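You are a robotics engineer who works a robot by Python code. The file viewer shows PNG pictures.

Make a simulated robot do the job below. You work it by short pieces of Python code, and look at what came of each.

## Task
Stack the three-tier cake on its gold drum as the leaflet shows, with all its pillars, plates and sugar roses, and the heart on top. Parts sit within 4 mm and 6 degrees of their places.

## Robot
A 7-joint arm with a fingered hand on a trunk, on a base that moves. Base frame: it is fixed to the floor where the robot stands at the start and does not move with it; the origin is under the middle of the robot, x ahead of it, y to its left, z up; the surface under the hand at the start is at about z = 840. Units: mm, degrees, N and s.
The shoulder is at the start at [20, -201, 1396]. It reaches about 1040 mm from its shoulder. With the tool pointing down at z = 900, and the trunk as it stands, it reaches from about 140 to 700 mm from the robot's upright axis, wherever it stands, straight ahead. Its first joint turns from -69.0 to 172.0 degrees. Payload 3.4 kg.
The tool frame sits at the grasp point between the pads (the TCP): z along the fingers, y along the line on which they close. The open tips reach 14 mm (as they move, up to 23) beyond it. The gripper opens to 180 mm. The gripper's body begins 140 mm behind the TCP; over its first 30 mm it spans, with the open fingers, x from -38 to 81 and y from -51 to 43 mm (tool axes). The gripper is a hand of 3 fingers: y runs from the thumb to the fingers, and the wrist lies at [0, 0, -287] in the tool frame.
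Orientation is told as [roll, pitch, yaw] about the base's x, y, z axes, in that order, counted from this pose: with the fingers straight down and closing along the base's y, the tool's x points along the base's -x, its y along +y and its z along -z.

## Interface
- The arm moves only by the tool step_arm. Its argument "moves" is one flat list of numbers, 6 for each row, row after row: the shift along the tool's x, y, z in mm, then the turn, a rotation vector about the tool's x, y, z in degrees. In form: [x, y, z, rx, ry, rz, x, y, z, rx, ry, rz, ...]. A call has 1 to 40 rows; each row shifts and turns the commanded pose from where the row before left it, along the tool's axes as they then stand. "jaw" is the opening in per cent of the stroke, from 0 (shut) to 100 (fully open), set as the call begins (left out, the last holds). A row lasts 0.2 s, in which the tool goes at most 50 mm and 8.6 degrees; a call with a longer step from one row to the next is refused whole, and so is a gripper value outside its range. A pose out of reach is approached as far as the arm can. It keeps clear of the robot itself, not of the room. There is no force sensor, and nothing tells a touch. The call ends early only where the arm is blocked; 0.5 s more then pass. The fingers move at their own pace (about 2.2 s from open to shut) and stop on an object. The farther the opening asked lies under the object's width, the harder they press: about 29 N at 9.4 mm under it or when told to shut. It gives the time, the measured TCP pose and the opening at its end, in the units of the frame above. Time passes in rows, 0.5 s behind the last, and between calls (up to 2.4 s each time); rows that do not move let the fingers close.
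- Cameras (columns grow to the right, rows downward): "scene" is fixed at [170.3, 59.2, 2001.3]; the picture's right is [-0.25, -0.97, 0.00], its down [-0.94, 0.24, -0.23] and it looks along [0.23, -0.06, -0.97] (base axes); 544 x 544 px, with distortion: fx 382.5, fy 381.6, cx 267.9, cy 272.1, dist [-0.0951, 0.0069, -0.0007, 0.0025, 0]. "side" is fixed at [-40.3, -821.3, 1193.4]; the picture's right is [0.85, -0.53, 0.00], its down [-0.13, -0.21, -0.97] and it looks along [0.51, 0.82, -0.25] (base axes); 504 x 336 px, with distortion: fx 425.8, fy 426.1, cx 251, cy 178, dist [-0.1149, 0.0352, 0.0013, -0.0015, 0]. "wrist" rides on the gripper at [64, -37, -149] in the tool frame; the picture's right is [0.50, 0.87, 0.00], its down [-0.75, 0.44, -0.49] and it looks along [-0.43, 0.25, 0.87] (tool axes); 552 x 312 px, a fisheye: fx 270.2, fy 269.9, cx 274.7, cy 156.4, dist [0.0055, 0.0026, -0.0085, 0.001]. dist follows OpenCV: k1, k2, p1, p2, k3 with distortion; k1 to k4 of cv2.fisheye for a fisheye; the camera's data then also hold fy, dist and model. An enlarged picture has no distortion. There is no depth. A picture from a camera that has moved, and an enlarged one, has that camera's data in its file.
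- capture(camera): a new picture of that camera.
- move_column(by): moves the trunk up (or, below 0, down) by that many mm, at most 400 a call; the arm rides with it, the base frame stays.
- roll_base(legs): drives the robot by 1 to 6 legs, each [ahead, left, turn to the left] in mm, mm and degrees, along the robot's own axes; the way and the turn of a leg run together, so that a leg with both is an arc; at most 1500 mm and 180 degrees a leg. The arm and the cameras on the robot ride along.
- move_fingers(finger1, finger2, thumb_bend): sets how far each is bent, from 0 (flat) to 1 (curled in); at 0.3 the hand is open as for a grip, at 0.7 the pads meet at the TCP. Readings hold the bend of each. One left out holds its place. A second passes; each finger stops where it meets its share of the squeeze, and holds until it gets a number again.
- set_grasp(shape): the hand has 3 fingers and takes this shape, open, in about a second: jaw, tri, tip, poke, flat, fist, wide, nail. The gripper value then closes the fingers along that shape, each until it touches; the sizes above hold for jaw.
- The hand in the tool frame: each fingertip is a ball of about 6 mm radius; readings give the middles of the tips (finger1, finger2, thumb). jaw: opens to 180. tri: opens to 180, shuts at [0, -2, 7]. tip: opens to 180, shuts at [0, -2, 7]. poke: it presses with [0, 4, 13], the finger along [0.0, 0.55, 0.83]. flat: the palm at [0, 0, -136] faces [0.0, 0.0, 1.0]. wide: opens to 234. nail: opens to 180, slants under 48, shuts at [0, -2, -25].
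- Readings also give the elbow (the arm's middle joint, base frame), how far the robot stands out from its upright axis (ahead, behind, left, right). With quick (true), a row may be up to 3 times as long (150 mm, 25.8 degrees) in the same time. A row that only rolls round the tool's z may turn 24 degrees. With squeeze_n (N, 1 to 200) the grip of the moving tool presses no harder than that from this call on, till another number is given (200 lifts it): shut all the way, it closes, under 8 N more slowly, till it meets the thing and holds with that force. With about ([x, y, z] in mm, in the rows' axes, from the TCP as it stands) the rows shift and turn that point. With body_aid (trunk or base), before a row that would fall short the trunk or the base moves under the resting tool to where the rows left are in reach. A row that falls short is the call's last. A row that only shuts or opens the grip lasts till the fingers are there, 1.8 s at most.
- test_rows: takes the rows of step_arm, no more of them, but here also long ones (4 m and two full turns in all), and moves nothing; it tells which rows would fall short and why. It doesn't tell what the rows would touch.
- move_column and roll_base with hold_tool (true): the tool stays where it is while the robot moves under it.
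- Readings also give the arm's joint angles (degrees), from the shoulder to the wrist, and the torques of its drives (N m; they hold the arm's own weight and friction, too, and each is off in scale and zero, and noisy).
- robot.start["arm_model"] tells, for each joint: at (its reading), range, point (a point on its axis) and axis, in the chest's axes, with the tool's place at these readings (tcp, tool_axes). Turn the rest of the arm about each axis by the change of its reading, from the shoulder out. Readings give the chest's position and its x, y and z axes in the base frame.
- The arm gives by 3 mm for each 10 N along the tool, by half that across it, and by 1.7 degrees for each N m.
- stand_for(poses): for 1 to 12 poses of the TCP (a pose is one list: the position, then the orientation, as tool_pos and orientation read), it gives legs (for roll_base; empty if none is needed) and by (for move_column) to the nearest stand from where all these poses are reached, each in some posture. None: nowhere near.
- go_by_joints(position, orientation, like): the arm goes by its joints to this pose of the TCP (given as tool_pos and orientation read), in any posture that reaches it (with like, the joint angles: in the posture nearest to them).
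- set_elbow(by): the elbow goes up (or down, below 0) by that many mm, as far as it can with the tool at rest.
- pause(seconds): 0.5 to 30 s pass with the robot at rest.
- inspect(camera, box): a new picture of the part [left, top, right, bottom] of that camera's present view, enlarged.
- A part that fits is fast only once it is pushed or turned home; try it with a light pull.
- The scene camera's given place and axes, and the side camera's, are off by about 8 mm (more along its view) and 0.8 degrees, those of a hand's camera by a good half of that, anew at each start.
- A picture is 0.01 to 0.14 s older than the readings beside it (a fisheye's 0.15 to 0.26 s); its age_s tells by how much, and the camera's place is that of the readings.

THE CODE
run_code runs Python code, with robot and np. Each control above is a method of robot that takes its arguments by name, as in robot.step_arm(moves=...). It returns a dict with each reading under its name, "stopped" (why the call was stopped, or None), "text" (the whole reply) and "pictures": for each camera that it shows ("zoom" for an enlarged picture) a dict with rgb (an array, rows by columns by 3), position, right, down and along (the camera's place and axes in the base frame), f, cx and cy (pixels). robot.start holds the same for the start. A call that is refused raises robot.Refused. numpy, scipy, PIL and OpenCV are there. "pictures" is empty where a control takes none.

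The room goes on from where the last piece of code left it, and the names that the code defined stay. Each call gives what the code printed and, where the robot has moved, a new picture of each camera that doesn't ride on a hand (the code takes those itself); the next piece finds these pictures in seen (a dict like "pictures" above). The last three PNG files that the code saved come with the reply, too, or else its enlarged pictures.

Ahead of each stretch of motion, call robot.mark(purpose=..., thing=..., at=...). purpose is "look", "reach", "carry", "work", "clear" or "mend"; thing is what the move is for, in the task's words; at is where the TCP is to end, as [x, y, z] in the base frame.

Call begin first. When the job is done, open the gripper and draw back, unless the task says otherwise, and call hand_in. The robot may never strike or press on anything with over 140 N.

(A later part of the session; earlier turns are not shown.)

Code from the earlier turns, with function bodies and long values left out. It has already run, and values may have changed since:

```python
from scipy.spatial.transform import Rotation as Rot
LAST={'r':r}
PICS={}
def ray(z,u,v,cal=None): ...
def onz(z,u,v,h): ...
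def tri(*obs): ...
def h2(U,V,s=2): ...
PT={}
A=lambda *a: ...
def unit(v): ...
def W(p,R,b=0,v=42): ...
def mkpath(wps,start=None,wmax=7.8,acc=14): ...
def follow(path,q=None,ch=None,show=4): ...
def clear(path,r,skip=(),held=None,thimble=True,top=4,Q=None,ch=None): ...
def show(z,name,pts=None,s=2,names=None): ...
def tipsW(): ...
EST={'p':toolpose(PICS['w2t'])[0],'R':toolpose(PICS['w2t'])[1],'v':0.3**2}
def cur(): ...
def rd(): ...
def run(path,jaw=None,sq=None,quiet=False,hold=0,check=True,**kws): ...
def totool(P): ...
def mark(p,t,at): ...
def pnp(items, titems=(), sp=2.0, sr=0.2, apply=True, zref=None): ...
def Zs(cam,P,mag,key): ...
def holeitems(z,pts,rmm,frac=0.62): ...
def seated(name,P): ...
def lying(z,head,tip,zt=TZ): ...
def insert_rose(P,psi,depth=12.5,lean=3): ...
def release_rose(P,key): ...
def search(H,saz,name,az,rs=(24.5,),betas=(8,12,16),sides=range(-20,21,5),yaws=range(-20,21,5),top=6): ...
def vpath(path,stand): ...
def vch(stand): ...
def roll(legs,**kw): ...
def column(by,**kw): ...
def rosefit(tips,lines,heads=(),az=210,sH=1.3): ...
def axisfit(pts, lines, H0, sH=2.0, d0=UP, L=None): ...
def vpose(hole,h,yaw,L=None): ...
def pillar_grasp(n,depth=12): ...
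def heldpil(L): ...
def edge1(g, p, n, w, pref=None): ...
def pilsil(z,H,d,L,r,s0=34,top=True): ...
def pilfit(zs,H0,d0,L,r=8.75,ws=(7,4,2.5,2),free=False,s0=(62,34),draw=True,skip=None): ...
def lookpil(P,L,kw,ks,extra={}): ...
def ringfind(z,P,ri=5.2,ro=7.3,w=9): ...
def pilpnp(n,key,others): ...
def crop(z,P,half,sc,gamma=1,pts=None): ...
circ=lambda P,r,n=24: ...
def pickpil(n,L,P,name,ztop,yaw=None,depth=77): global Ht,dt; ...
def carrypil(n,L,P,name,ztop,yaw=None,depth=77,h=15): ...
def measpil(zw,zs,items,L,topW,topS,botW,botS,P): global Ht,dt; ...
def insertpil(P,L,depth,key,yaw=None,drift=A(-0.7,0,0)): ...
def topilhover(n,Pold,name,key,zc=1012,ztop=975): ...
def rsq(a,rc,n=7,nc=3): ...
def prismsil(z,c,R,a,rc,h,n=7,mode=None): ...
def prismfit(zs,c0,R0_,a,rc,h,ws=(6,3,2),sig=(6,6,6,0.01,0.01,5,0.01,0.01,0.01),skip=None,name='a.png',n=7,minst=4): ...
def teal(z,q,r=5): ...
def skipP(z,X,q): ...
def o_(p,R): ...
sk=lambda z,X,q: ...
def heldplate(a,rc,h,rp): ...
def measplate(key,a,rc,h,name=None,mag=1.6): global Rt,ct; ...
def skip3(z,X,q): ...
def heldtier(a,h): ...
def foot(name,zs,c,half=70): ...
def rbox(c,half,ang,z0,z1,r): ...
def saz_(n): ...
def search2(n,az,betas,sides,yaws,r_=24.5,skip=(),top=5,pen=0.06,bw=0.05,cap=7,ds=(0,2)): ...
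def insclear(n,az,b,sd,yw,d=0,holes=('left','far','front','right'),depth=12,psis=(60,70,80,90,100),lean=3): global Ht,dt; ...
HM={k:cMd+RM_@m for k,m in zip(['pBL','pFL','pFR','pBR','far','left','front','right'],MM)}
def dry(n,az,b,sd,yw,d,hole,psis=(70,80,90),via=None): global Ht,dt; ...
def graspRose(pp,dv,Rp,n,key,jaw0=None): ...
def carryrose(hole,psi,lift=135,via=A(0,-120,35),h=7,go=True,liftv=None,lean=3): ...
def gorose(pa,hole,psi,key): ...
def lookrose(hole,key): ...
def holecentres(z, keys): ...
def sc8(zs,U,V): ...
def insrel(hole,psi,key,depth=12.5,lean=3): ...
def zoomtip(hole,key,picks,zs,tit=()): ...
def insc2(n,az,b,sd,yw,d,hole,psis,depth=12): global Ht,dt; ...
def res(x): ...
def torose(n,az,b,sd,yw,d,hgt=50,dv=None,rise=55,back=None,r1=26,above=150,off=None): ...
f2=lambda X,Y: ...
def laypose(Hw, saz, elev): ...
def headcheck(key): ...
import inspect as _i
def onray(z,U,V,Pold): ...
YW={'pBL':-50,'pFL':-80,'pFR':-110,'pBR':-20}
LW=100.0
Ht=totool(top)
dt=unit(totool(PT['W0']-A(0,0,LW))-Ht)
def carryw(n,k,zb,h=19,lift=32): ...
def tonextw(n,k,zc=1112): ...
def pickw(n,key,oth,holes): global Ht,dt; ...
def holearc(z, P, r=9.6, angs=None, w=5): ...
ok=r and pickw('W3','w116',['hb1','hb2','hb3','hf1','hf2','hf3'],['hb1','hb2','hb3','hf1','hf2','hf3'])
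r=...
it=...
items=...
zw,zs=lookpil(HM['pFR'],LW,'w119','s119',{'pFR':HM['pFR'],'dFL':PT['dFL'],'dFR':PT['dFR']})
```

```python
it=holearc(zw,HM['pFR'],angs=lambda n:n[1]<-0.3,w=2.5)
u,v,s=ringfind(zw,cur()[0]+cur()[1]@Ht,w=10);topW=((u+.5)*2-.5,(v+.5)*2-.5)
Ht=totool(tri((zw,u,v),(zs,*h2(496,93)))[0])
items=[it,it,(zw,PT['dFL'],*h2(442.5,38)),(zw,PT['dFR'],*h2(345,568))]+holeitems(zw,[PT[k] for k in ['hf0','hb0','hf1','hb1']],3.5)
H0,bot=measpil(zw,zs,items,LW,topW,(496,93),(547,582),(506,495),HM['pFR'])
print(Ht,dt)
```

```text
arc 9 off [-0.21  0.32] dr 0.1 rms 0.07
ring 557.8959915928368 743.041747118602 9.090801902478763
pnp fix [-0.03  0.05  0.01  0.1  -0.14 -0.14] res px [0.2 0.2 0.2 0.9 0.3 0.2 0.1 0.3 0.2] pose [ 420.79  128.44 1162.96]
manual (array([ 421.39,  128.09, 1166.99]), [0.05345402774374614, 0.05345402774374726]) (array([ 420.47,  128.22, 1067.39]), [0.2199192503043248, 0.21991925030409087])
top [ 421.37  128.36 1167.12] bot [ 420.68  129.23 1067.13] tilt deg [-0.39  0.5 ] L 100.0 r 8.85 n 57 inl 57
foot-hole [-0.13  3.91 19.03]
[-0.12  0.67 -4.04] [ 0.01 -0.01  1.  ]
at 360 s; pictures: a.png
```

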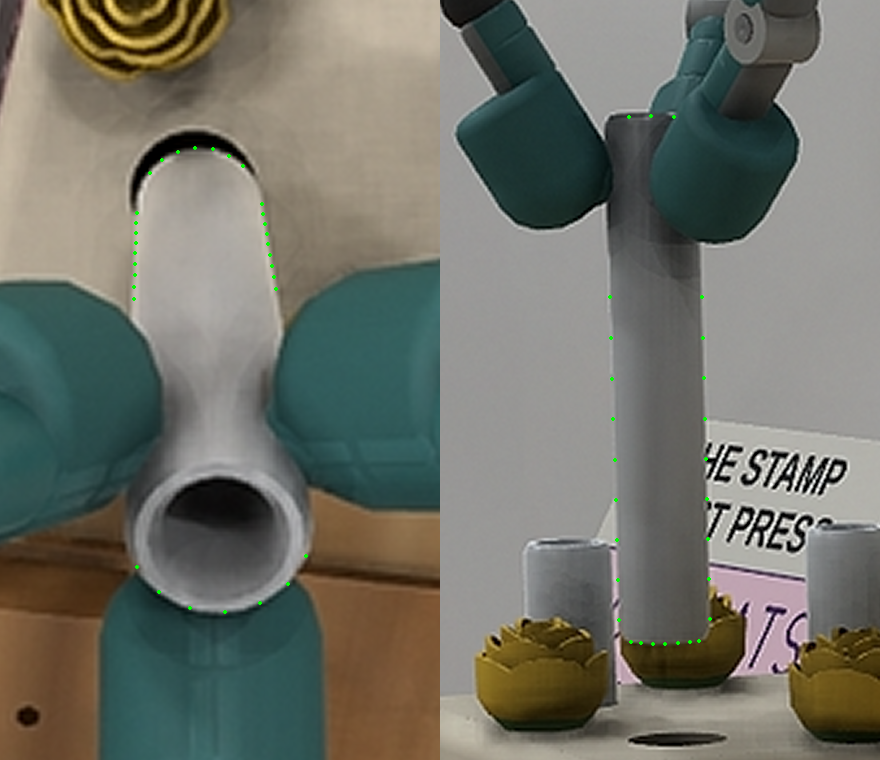

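```python
P=HM['pFR']
p3,R3=vpose(P,-65.5,YW['pFR'],LW);print(clear([(p3,R3)],14,thimble=False,top=2),clear([(p3,R3)],23,thimble=False,top=2))
ok=insertpil(P,LW,65.5,'w120',yaw=YW['pFR'],drift=A(0,0,0))
print(ok)
zw,zs=lookpil(P,LW,'w121','s121',HM)
```

```text
[(10.8, 'yF', 'f2_0', 0), (11.3, 'yR', 'f1_0', 0)] [(9.2, 'yF', 'f2_0', 0), (9.3, 'yR', 'f1_0', 0)]
ring moved px [ 0.85 -4.1 ] 9.228561962458642
t 363.1 stopped None pos [422.5, 125.6, 1083.1] ori [0.8, 0.1, -109.8] open 17.4 q [ 78.  44. -87. 130.  79. -92. 105.] elb [ 288. -215. 1366.]
  read-plan [ 2.25 -0.03  4.55] rot [ 0.28 -0.45  0.2 ] tips [[12.7, 4.4, 5.8], [-7.2, 3.8, 5.2], [0.3, -15.8, 7.4]]
ring moved px at the end [ 0.3  -7.65] 6.238138940157847
False
at 363 s; pictures: scene, side, a.png, b.png
```

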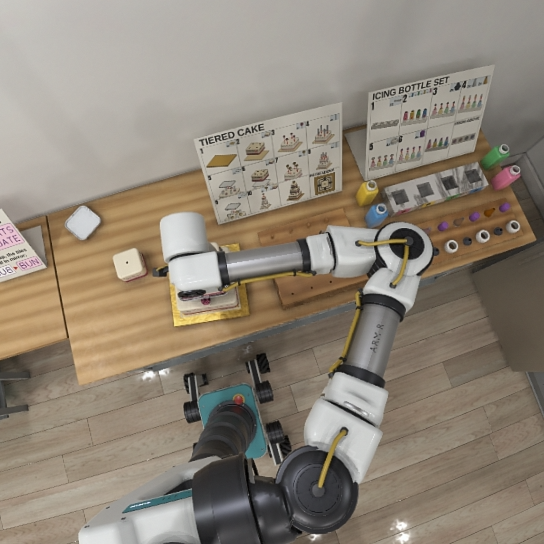

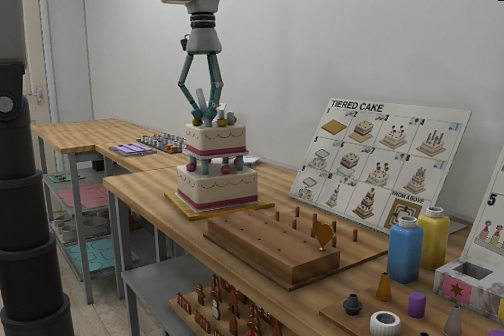

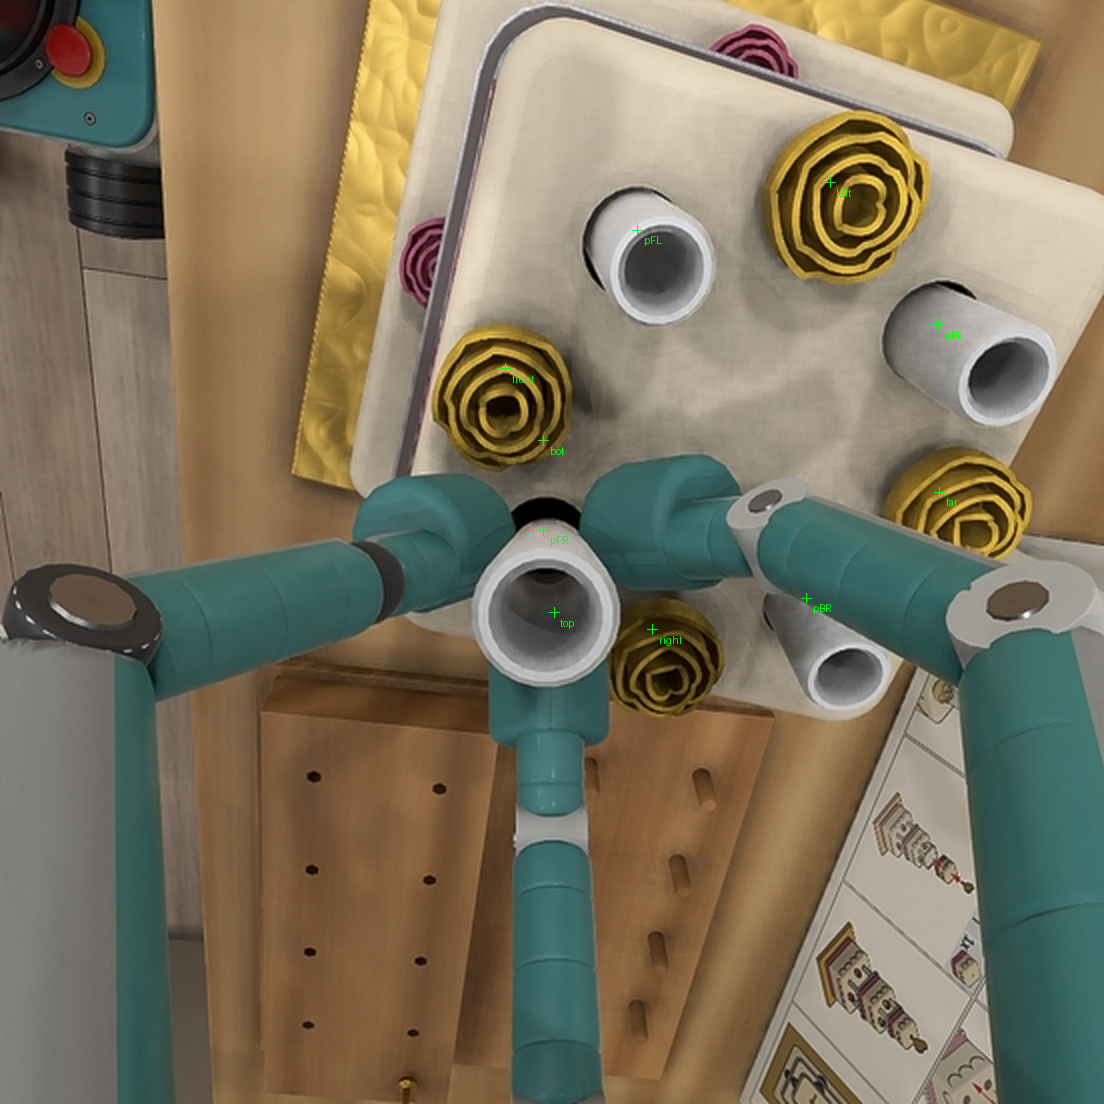

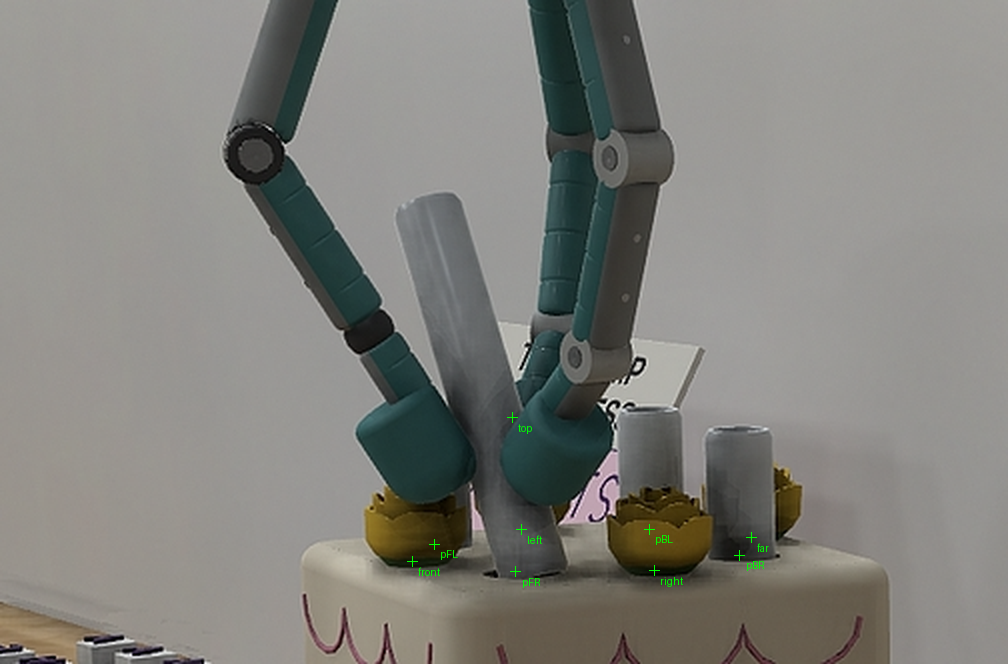

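```python
zw=PICS['w121'];zs=PICS['s121']
items=holeitems(zw,[PT[k] for k in ['hf0','hb0','hf1','hb1','hf2','hb2']],3.5)+[(zw,PT['dFR'],*h2(291,472))]
pnp(items,sp=3)
H0=tri((zw,*h2(546,612)),(zs,*h2(427,201)));print(H0)
B=onz(zs,*h2(533,572),1048);print(B)
a,b=ray(zw,*h2(547,555)),ray(zs,*h2(534,573));B=tri((zw,*h2(547,556)),(zs,*h2(534,573)));print(B,np.linalg.norm(B[0]-H0[0]))
d=unit(B[0]-H0[0]);print(d,np.degrees(np.arccos(-d[2])))
print(tipsW(),cur()[0])
show(PICS['w120a'],'a.png',{'pFR':HM['pFR']})
```

```text
pnp fix [-0.   -0.27  0.34 -0.06 -0.01 -0.03] res px [0.2 0.2 0.1 0.2 0.1 0.1 0.1] pose [ 421.07  125.85 1083.35]
(array([ 413.23,  152.8 , 1140.16]), [0.25427604225110345, 0.25427604225125644])
[ 424.34  122.6  1048.  ]
(array([ 422.73,  119.02, 1048.24]), [0.10405940829508355, 0.10405940829498177]) 98.39257737854027
[ 0.1  -0.34 -0.93] 20.893298334450137
{'t0': array([ 429.59,  136.28, 1077.61]), 't1': array([ 422.27,  117.77, 1078.19]), 't2': array([ 406.41,  131.46, 1075.74])} [ 421.07  125.85 1083.35]
at 363 s; pictures: a.png
```

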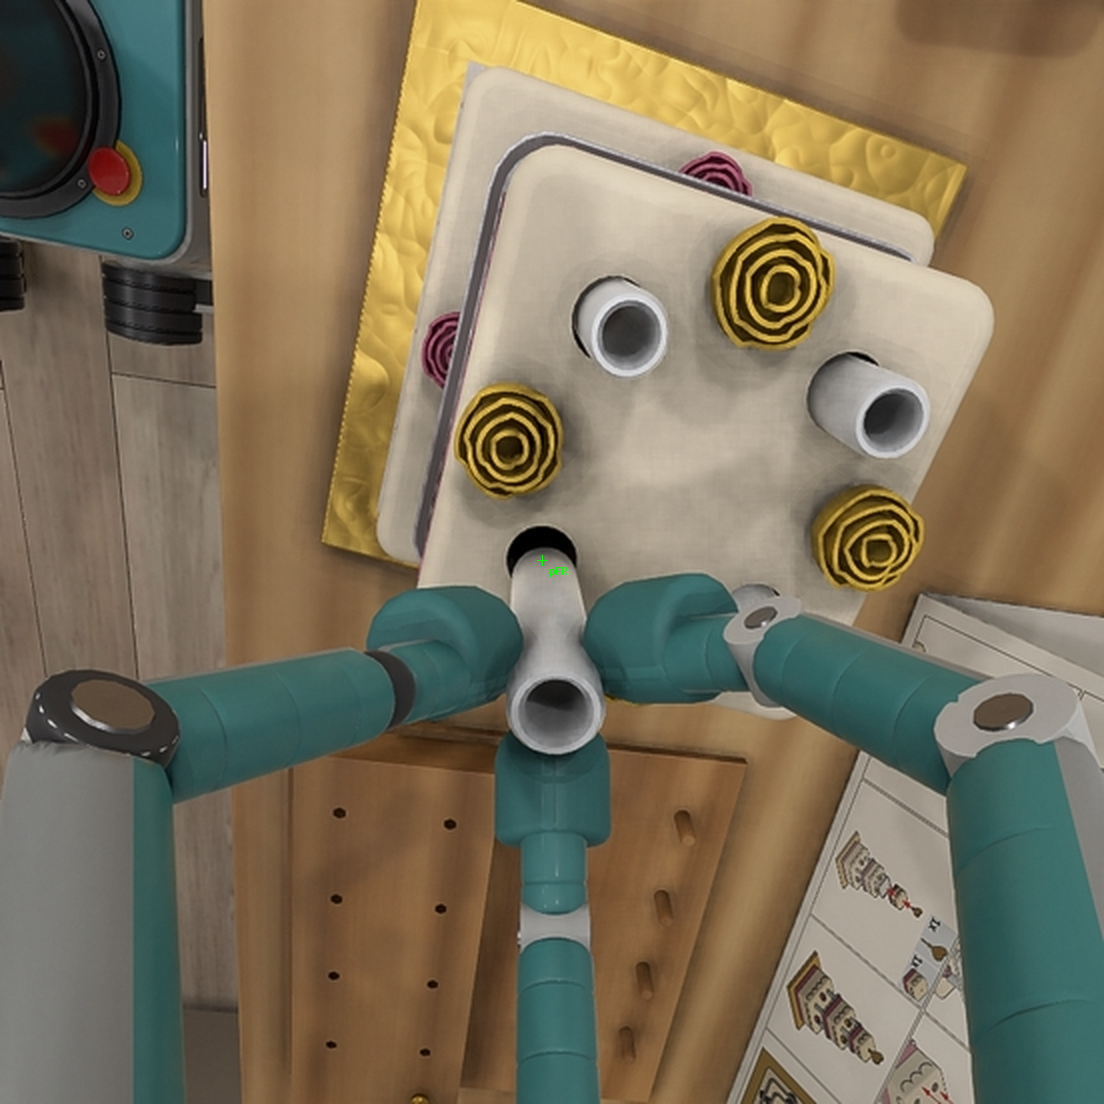

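```python
Hw,dw=H0[0],d
Ht=totool(Hw);dt=cur()[1].T@dw;print(Ht,dt,Ht+LW*dt)
ft=np.array(LAST['r']['fingertips']);rs=[float(np.hypot(*f[:2])) for f in ft];print(rs,[(f-Ht)@dt for f in ft])
for yw in range(-150,-59,10):
    o=[]
    for dep in (10,15,20):
        p3,R3=vpose(P,-dep,yw,LW);o.append(clear([(p3,R3)],rs,thimble=False,top=1)[0][:3])
    p3,R3=vpose(P,-15,yw,LW)
    print(yw,o,clear([(p3,R3)],[r+6 for r in rs],thimble=False,top=1),np.round(follow(mkpath([W(p3,R3)]),show=0)[-1]))
```

```text
[ 22.72 -15.78 -57.01] [-0.29  0.2   0.94] [-6.35  3.73 36.66]
[13.440610105199838, 8.141252974819048, 15.802847844613325] [np.float64(65.68734551604364), np.float64(70.79363337551239), np.float64(66.85033704318325)]
-150 [(6.4, 'yR', 'f0_0'), (3.6, 'yR', 'f0_0'), (0.6, 'yR', 'f0_0')] [(0.3, 'yF', 'f2_0', 0)] [ 67.  62. -83. 138.  68. -68. 136.]
-140 [(7.8, 'yR', 'f0_0'), (5.2, 'yR', 'f0_0'), (1.2, 'mid', 'f1_0')] [(2.4, 'yF', 'f2_0', 0)] [ 68.  61. -83. 135.  74. -68. 123.]
-130 [(9.5, 'yR', 'f0_0'), (6.2, 'mid', 'f1_0'), (1.2, 'mid', 'f1_0')] [(4.0, 'mid', 'f1_0', 0)] [ 70.  60. -83. 132.  80. -69. 110.]
-120 [(10.6, 'yR', 'f1_0'), (6.2, 'mid', 'f1_0'), (1.2, 'mid', 'f1_0')] [(4.0, 'mid', 'f1_0', 0)] [ 71.  59. -83. 129.  86. -70.  98.]
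-110 [(7.6, 'yR', 'f1_0'), (6.0, 'yR', 'f1_0'), (1.2, 'mid', 'f1_0')] [(4.0, 'mid', 'f1_0', 0)] [ 72.  57. -82. 125.  90. -73.  86.]
-100 [(4.4, 'yR', 'f1_0'), (2.0, 'yR', 'f1_0'), (0.6, 'yR', 'f1_0')] [(0.9, 'yR', 'f1_0', 0)] [ 73.  55. -83. 122.  94. -76.  75.]
-90 [(0.9, 'yR', 'f1_0'), (-2.0, 'yR', 'f1_0'), (-4.2, 'yR', 'f1_0')] [(-3.6, 'yR', 'f1_0', 0)] [ 75.  52. -83. 119.  97. -79.  64.]
-80 [(-1.9, 'yR', 'f1_0'), (-5.8, 'yR', 'f1_0'), (-9.1, 'yR', 'f1_0')] [(-8.3, 'yR', 'f1_0', 0)] [ 76.  49. -84. 116.  99. -82.  54.]
-70 [(-3.5, 'yR', 'f1_0'), (-8.2, 'yR', 'f1_0'), (-12.5, 'yR', 'f1_0')] [(-11.5, 'yR', 'f1_0', 0)] [ 77.  47. -85. 113. 101. -85.  45.]
-60 [(-3.2, 'yR', 'f1_0'), (-7.9, 'yR', 'f1_0'), (-12.0, 'yR', 'f1_0')] [(-11.1, 'yR', 'f1_0', 0)] [ 79.  44. -87. 111. 102. -88.  36.]
at 363 s; pictures: none, as the robot has not moved
```

```python
tp,tR=cur();p1,R1=vpose(P,7,-120,LW)
mark('mend','white pillar',vpose(P,-16,-120,LW)[0])
pa=mkpath([W(tp+A(0,0,14),tR,5,8),W(p1+A(0,0,4),R1,2,14),W(p1,R1,0,5)],wmax=6) if 'wmax' in _i.signature(mkpath).parameters else None
print(len(pa),clear(pa[2:],rs,held=heldpil(LW),thimble=False,top=4))
for p,R in pa: print(np.round(p+R@(Ht+LW*dt)-P,1),end=' ')
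r=run(pa,hold=1)
zw,zs=lookpil(P,LW,'w122','s122',{'pFR':P})
```

```text
15 [(6.2, 'mid', 'held', 12), (11.5, 'yR', 'held', 0), (13.6, 'yF', 'held', 12), (30.7, 'wpBR', 'f0_0', 12)]
[ 2.1 -6.9 -1.4] [ 2.1 -6.9  6.4] [ 1.9 -6.6 12.2] [ 1.7 -6.  12.2] [ 1.4 -5.5 11.9] [ 1.2 -4.9 11.6] [ 1.  -4.3 11.4] [ 0.8 -3.7 11.3] [ 0.6 -3.2 11.1] [ 0.5 -2.6 11. ] [ 0.3 -2.  11. ] [ 0.2 -1.4 10.9] [ 0.1 -0.8 10.9] [ 0.  -0.2 11. ] [0. 0. 7.] t 366.4 stopped None pos [421.3, 116.5, 1086.4] ori [-12.0, 16.4, -122.0] open 15.9 q [ 71.  58. -79. 130.  87. -74. 100.] elb [ 216. -279. 1359.]
  read-plan [-0.35 -2.93 -5.61] rot [-0.31  0.46 -0.18] tips [[12.1, 5.9, 6.8], [-9.7, 5.4, 7.1], [-0.7, -13.2, 7.3]]
at 366 s; pictures: scene, side, a.png, b.png
```

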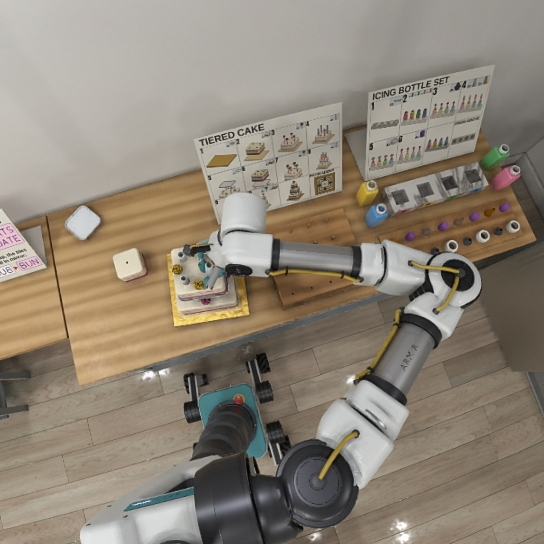

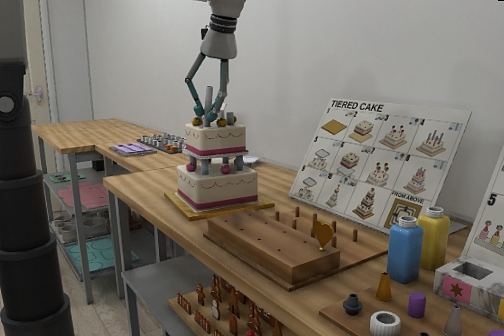

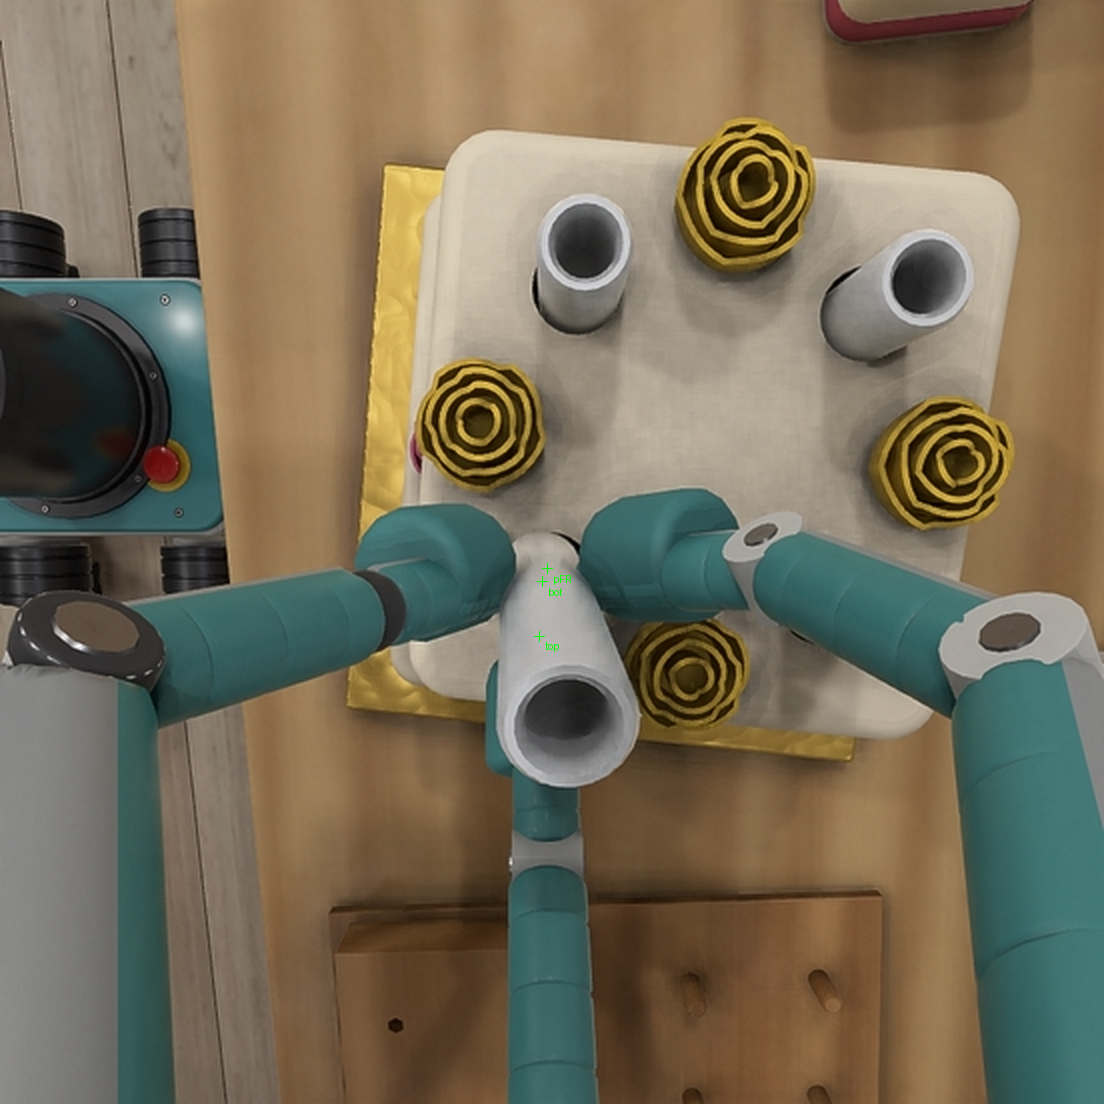

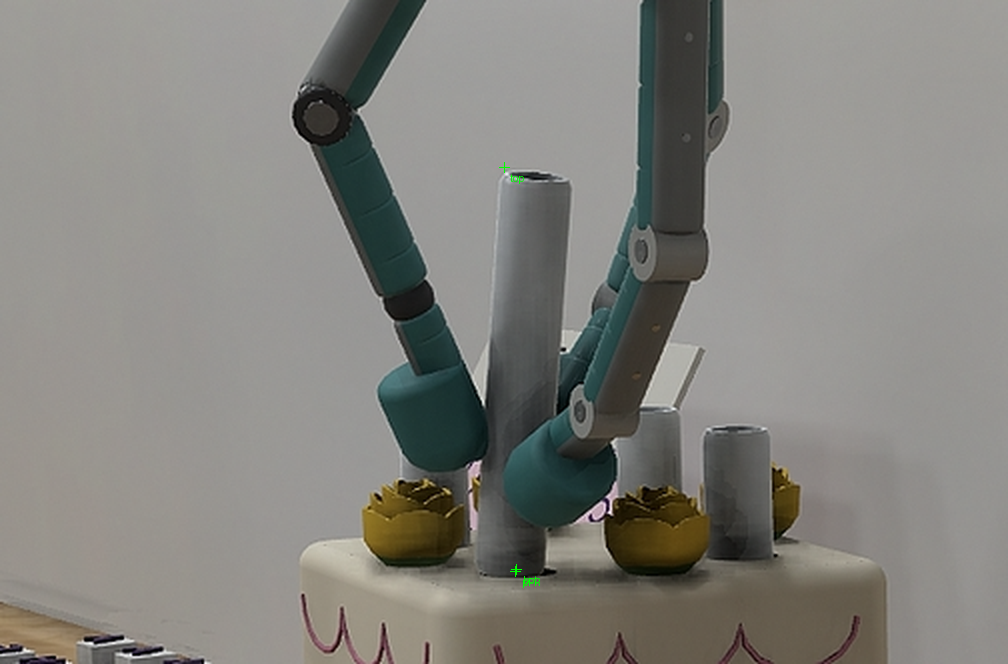

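```python
zw=Zs('wrist',P+A(0,0,20),1.3,'w123');zs=PICS['s122']
tp,tR=cur()
show(zw,'c.png',{k:PT[k] for k in ['dFL','dFR','hf0','hb0','hf1','hb1','Sh']})
zc=Zs('scene',A(455,153,1048),6,'c123');show(zc,'b.png',{**HM})
z3=Zs('wrist',P+A(0,0,5),6,'w123z');show(z3,'a.png',{'P':P})
```

```text
at 366 s; pictures: c.png, b.png, a.png
```

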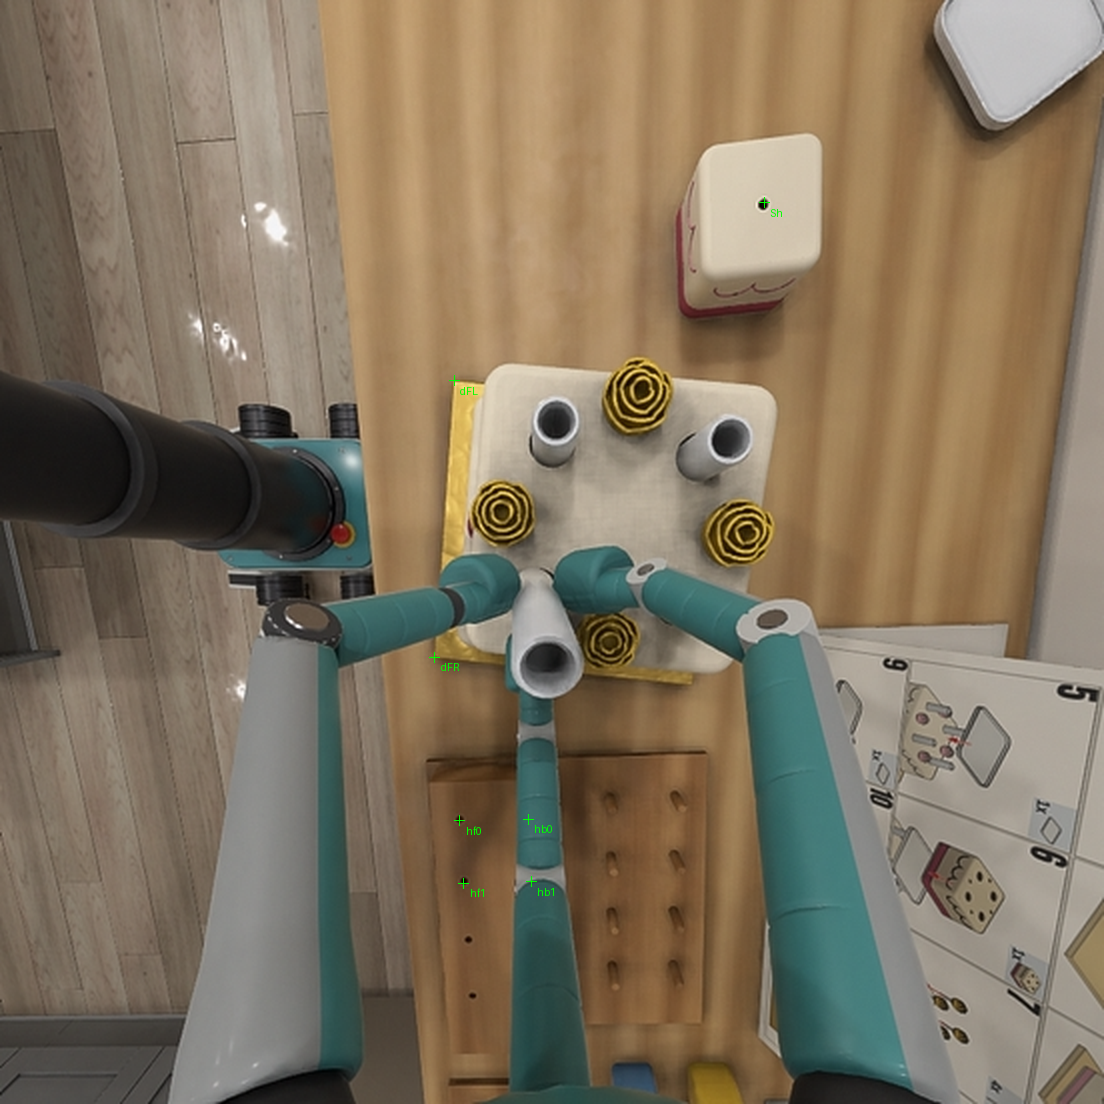

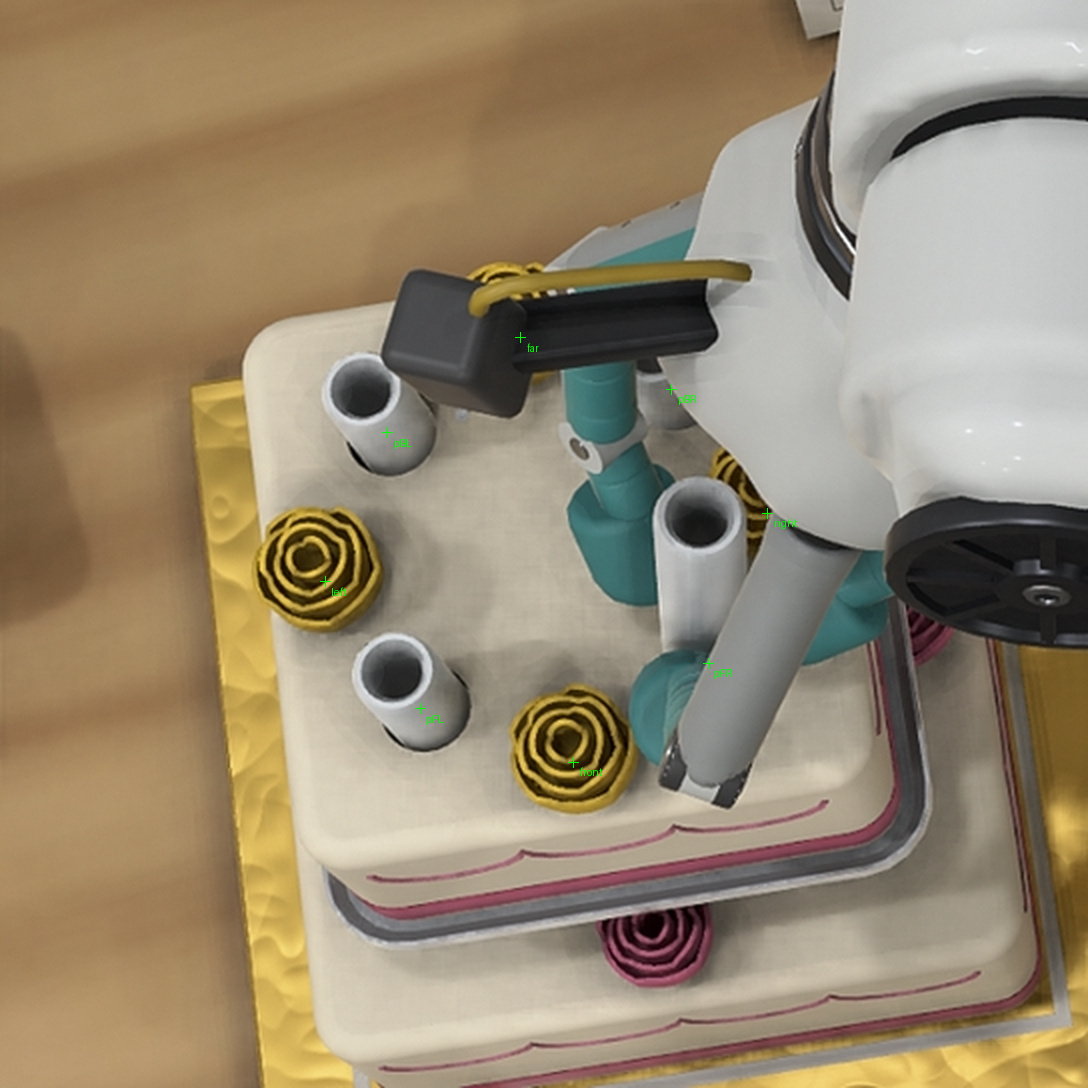

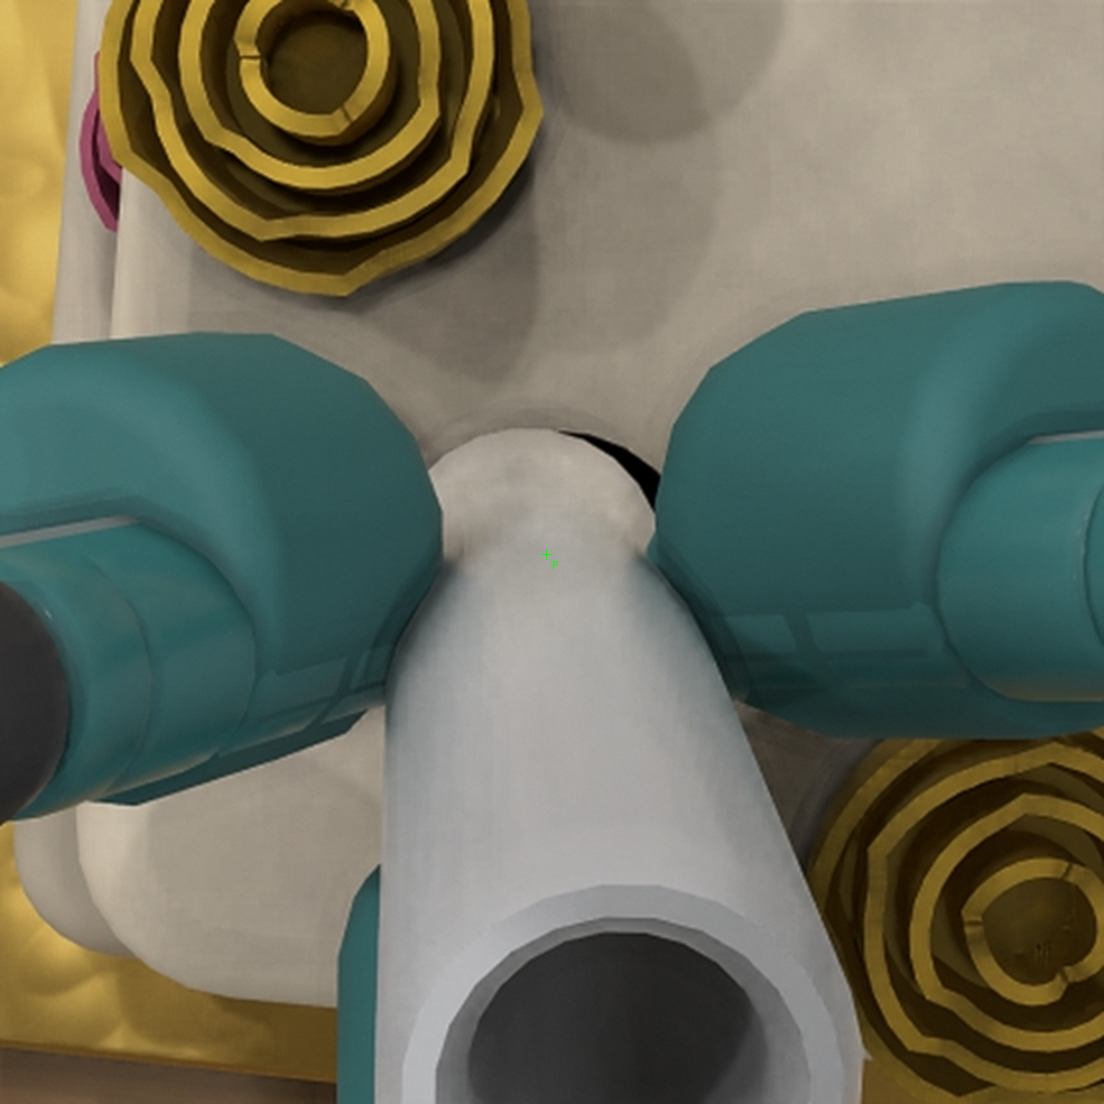

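```python
zw=PICS['w123']
items=holeitems(zw,[PT[k] for k in ['hf0','hf1','hf2','hf3','Sh']],3.5)+[(zw,PT['dFL'],*h2(454,381)),(zw,PT['dFR'],*h2(434.5,657))]
pnp(items,sp=3)
z3=Zs('wrist',P+A(0,0,5),6,'w124z');zw2=Zs('wrist',P+A(0,0,20),2,'w124')
top=tri((zw,*h2(548,662.5)),(zs,*h2(535,177)),(zc,*h2(700,519)));print('top',top)
z3=PICS['w123z']
o,dd=ray(z3,*h2(537,548));foot=onz(z3,*h2(537,548),1049.3);hole=onz(z3,*h2(556,562),1048.1);print(foot,hole,foot-hole,np.linalg.norm(top[0]-foot))
print('side foot',tri((z3,*h2(537,548)),(zs,*h2(512,571))))
```

```text
pnp fix [ 0.47  0.02  2.22 -0.12 -0.    0.03] res px [0.2 0.3 0.1 0.2 0.1 0.1 0.5] pose [ 421.37  116.84 1088.17]
top (array([ 424.16,  112.72, 1146.92]), [0.5666660171523085, 0.3296164529237372, 0.28215050921305485])
[ 420.65  125.65 1049.3 ] [ 421.9   124.65 1048.1 ] [-1.25  0.99  1.2 ] 98.53799053321693
side foot (array([ 420.33,  125.74, 1048.25]), [0.3452846146922595, 0.3452846146921789])
at 366 s; pictures: 889_zoom.png, 890_zoom.png
```

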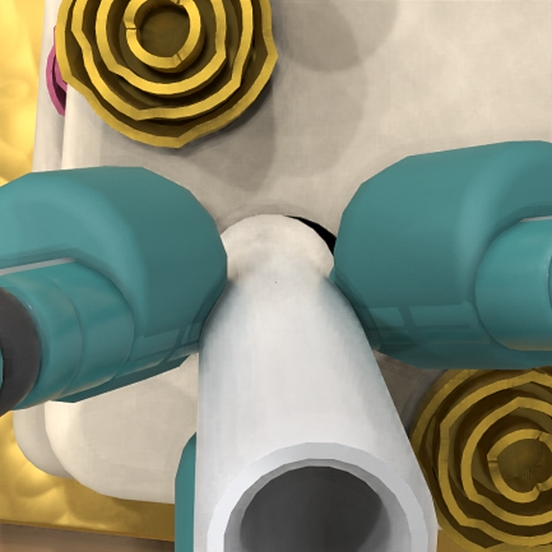

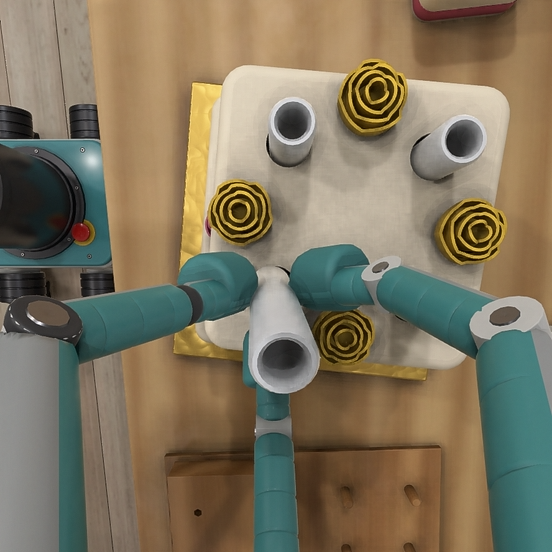

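```python
foot=A(420.6,125.65,1047.9);Ht=totool(top[0]);dt=unit(totool(foot)-Ht);Ht=totool(foot)-LW*dt
P2=A(421.8,124.65,1048.1)
tp,tR=cur();p1,R1=vpose(P2,4,-120,LW)
pa=mkpath([W(tp+A(0,0,4),tR,2,4),W(p1,R1,0,12)],wmax=5)
print(len(pa),np.degrees(Rot.from_matrix(tR.T@R1).magnitude()))
r=run(pa,hold=1,check=False)
z3=Zs('wrist',P+A(0,0,12),4,'w125');zs=Zs('side',P+A(0,0,50),6,'s125')
tp,tR=cur();pts={'top':tp+tR@Ht,'bot':tp+tR@(Ht+LW*dt),'P':P2};show(z3,'a.png',pts);show(zs,'b.png',pts)
```

```text
8 7.715942779560765
t 368.5 stopped None pos [420.7, 120.4, 1090.2] ori [-6.2, 11.2, -120.7] open 15.7 q [ 75.  54. -82. 132.  83. -80. 107.] elb [ 242. -261. 1369.]
  read-plan [-0.41 -0.72 -2.98] rot [ 0.26 -0.11 -0.1 ] tips [[12.1, 5.9, 6.8], [-9.7, 5.4, 7.1], [-0.7, -13.2, 7.3]]
at 368 s; pictures: scene, side, a.png, b.png
```

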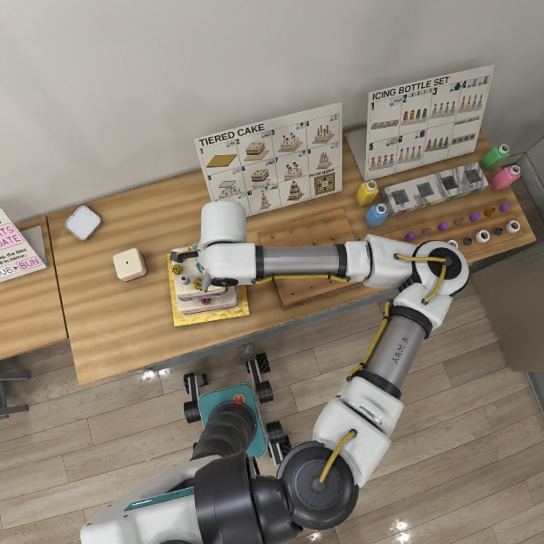

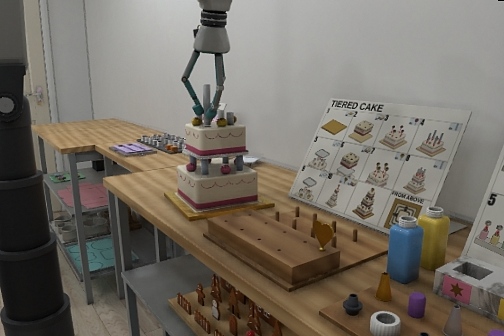

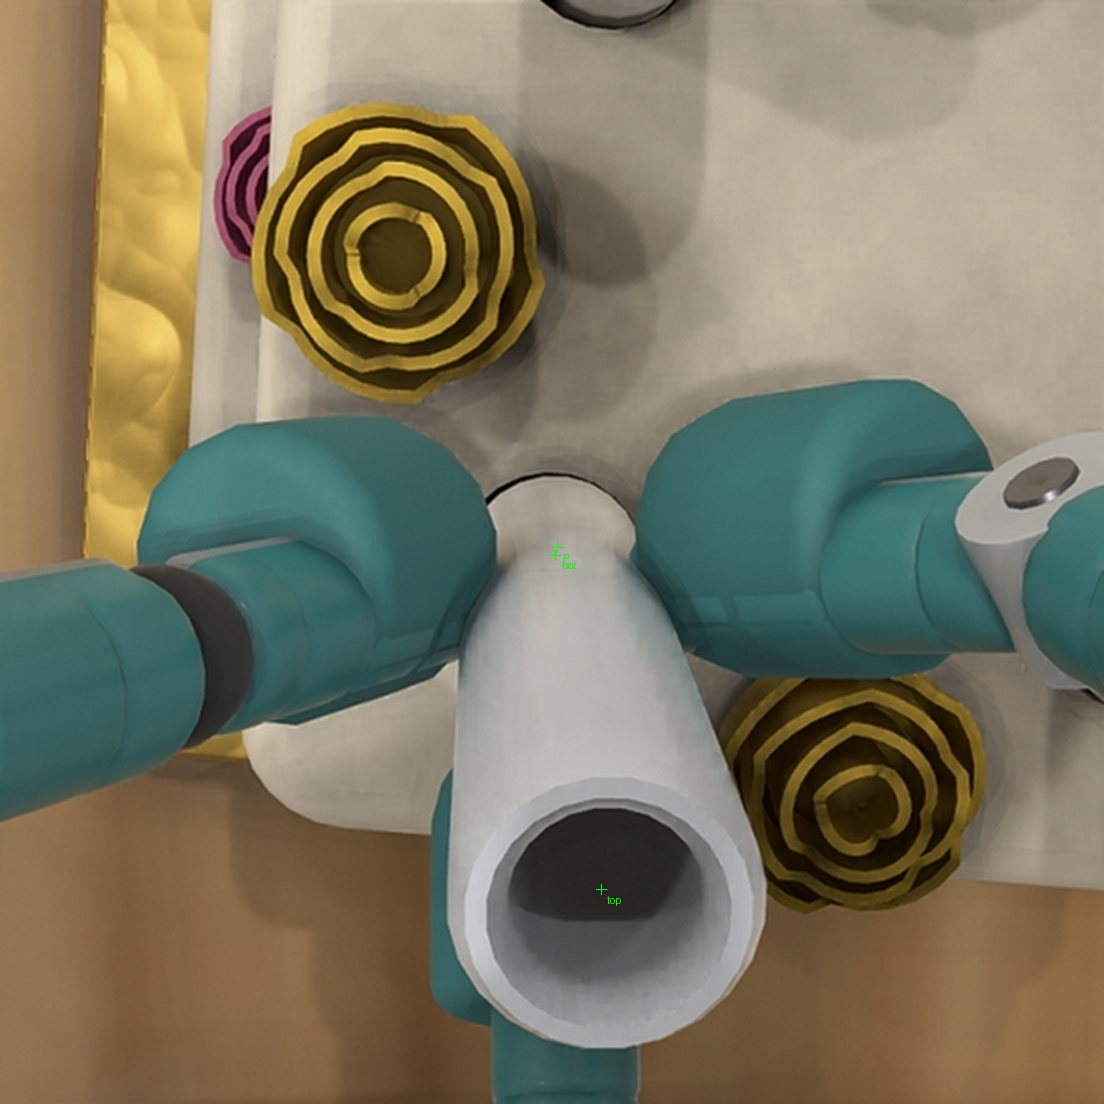

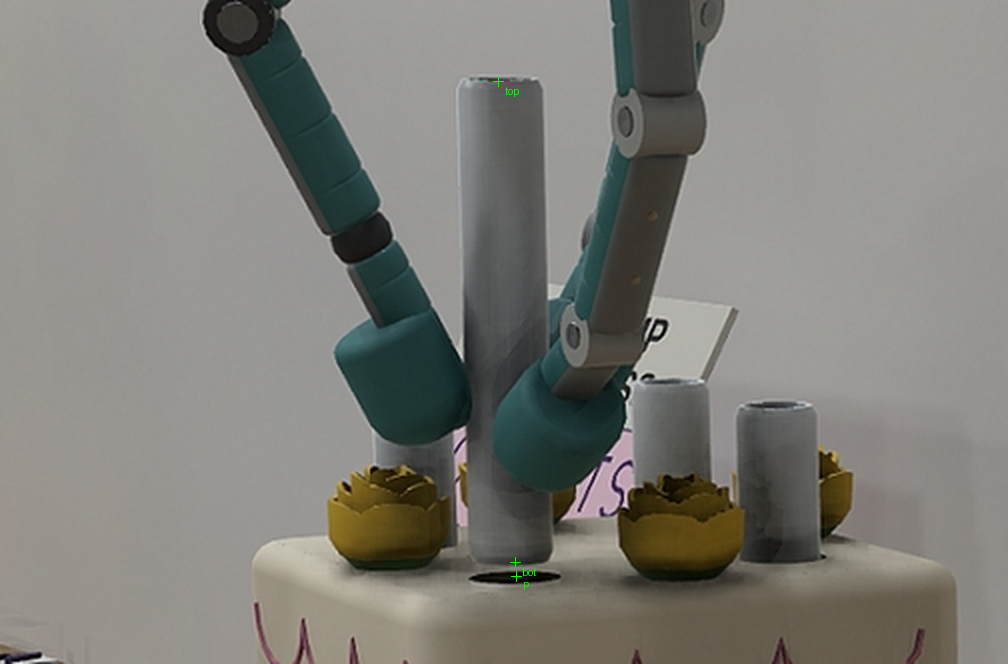

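```python
tp,tR=cur();sh=A(0.15,-0.7,0)
pa=mkpath([W(tp+sh+A(0,0,-1),tR,0.3,1.2),W(tp+sh+A(0,0,-11),tR,0,3)])
print(len(pa))
r=run(pa,hold=1,check=False);EST['p']=tp+sh+A(0,0,-11)
z3=Zs('wrist',P+A(0,0,12),4,'w126');zs=Zs('side',P+A(0,0,50),6,'s126')
tp,tR=cur();pts={'top':tp+tR@Ht,'bot':tp+tR@(Ht+LW*dt),'P':P2};show(z3,'a.png',pts);show(zs,'b.png',pts)
```

```text
6
t 369.8 stopped None pos [422.4, 120.4, 1080.6] ori [-6.2, 11.2, -120.7] open 15.7 q [ 74.  54. -83. 132.  81. -79. 107.] elb [ 240. -258. 1360.]
  read-plan [ 1.4   0.33 -0.6 ] rot [ 0.05 -0.04 -0.04] tips [[12.1, 5.9, 6.8], [-9.7, 5.4, 7.1], [-0.7, -13.2, 7.3]]
at 370 s; pictures: scene, side, a.png, b.png
```

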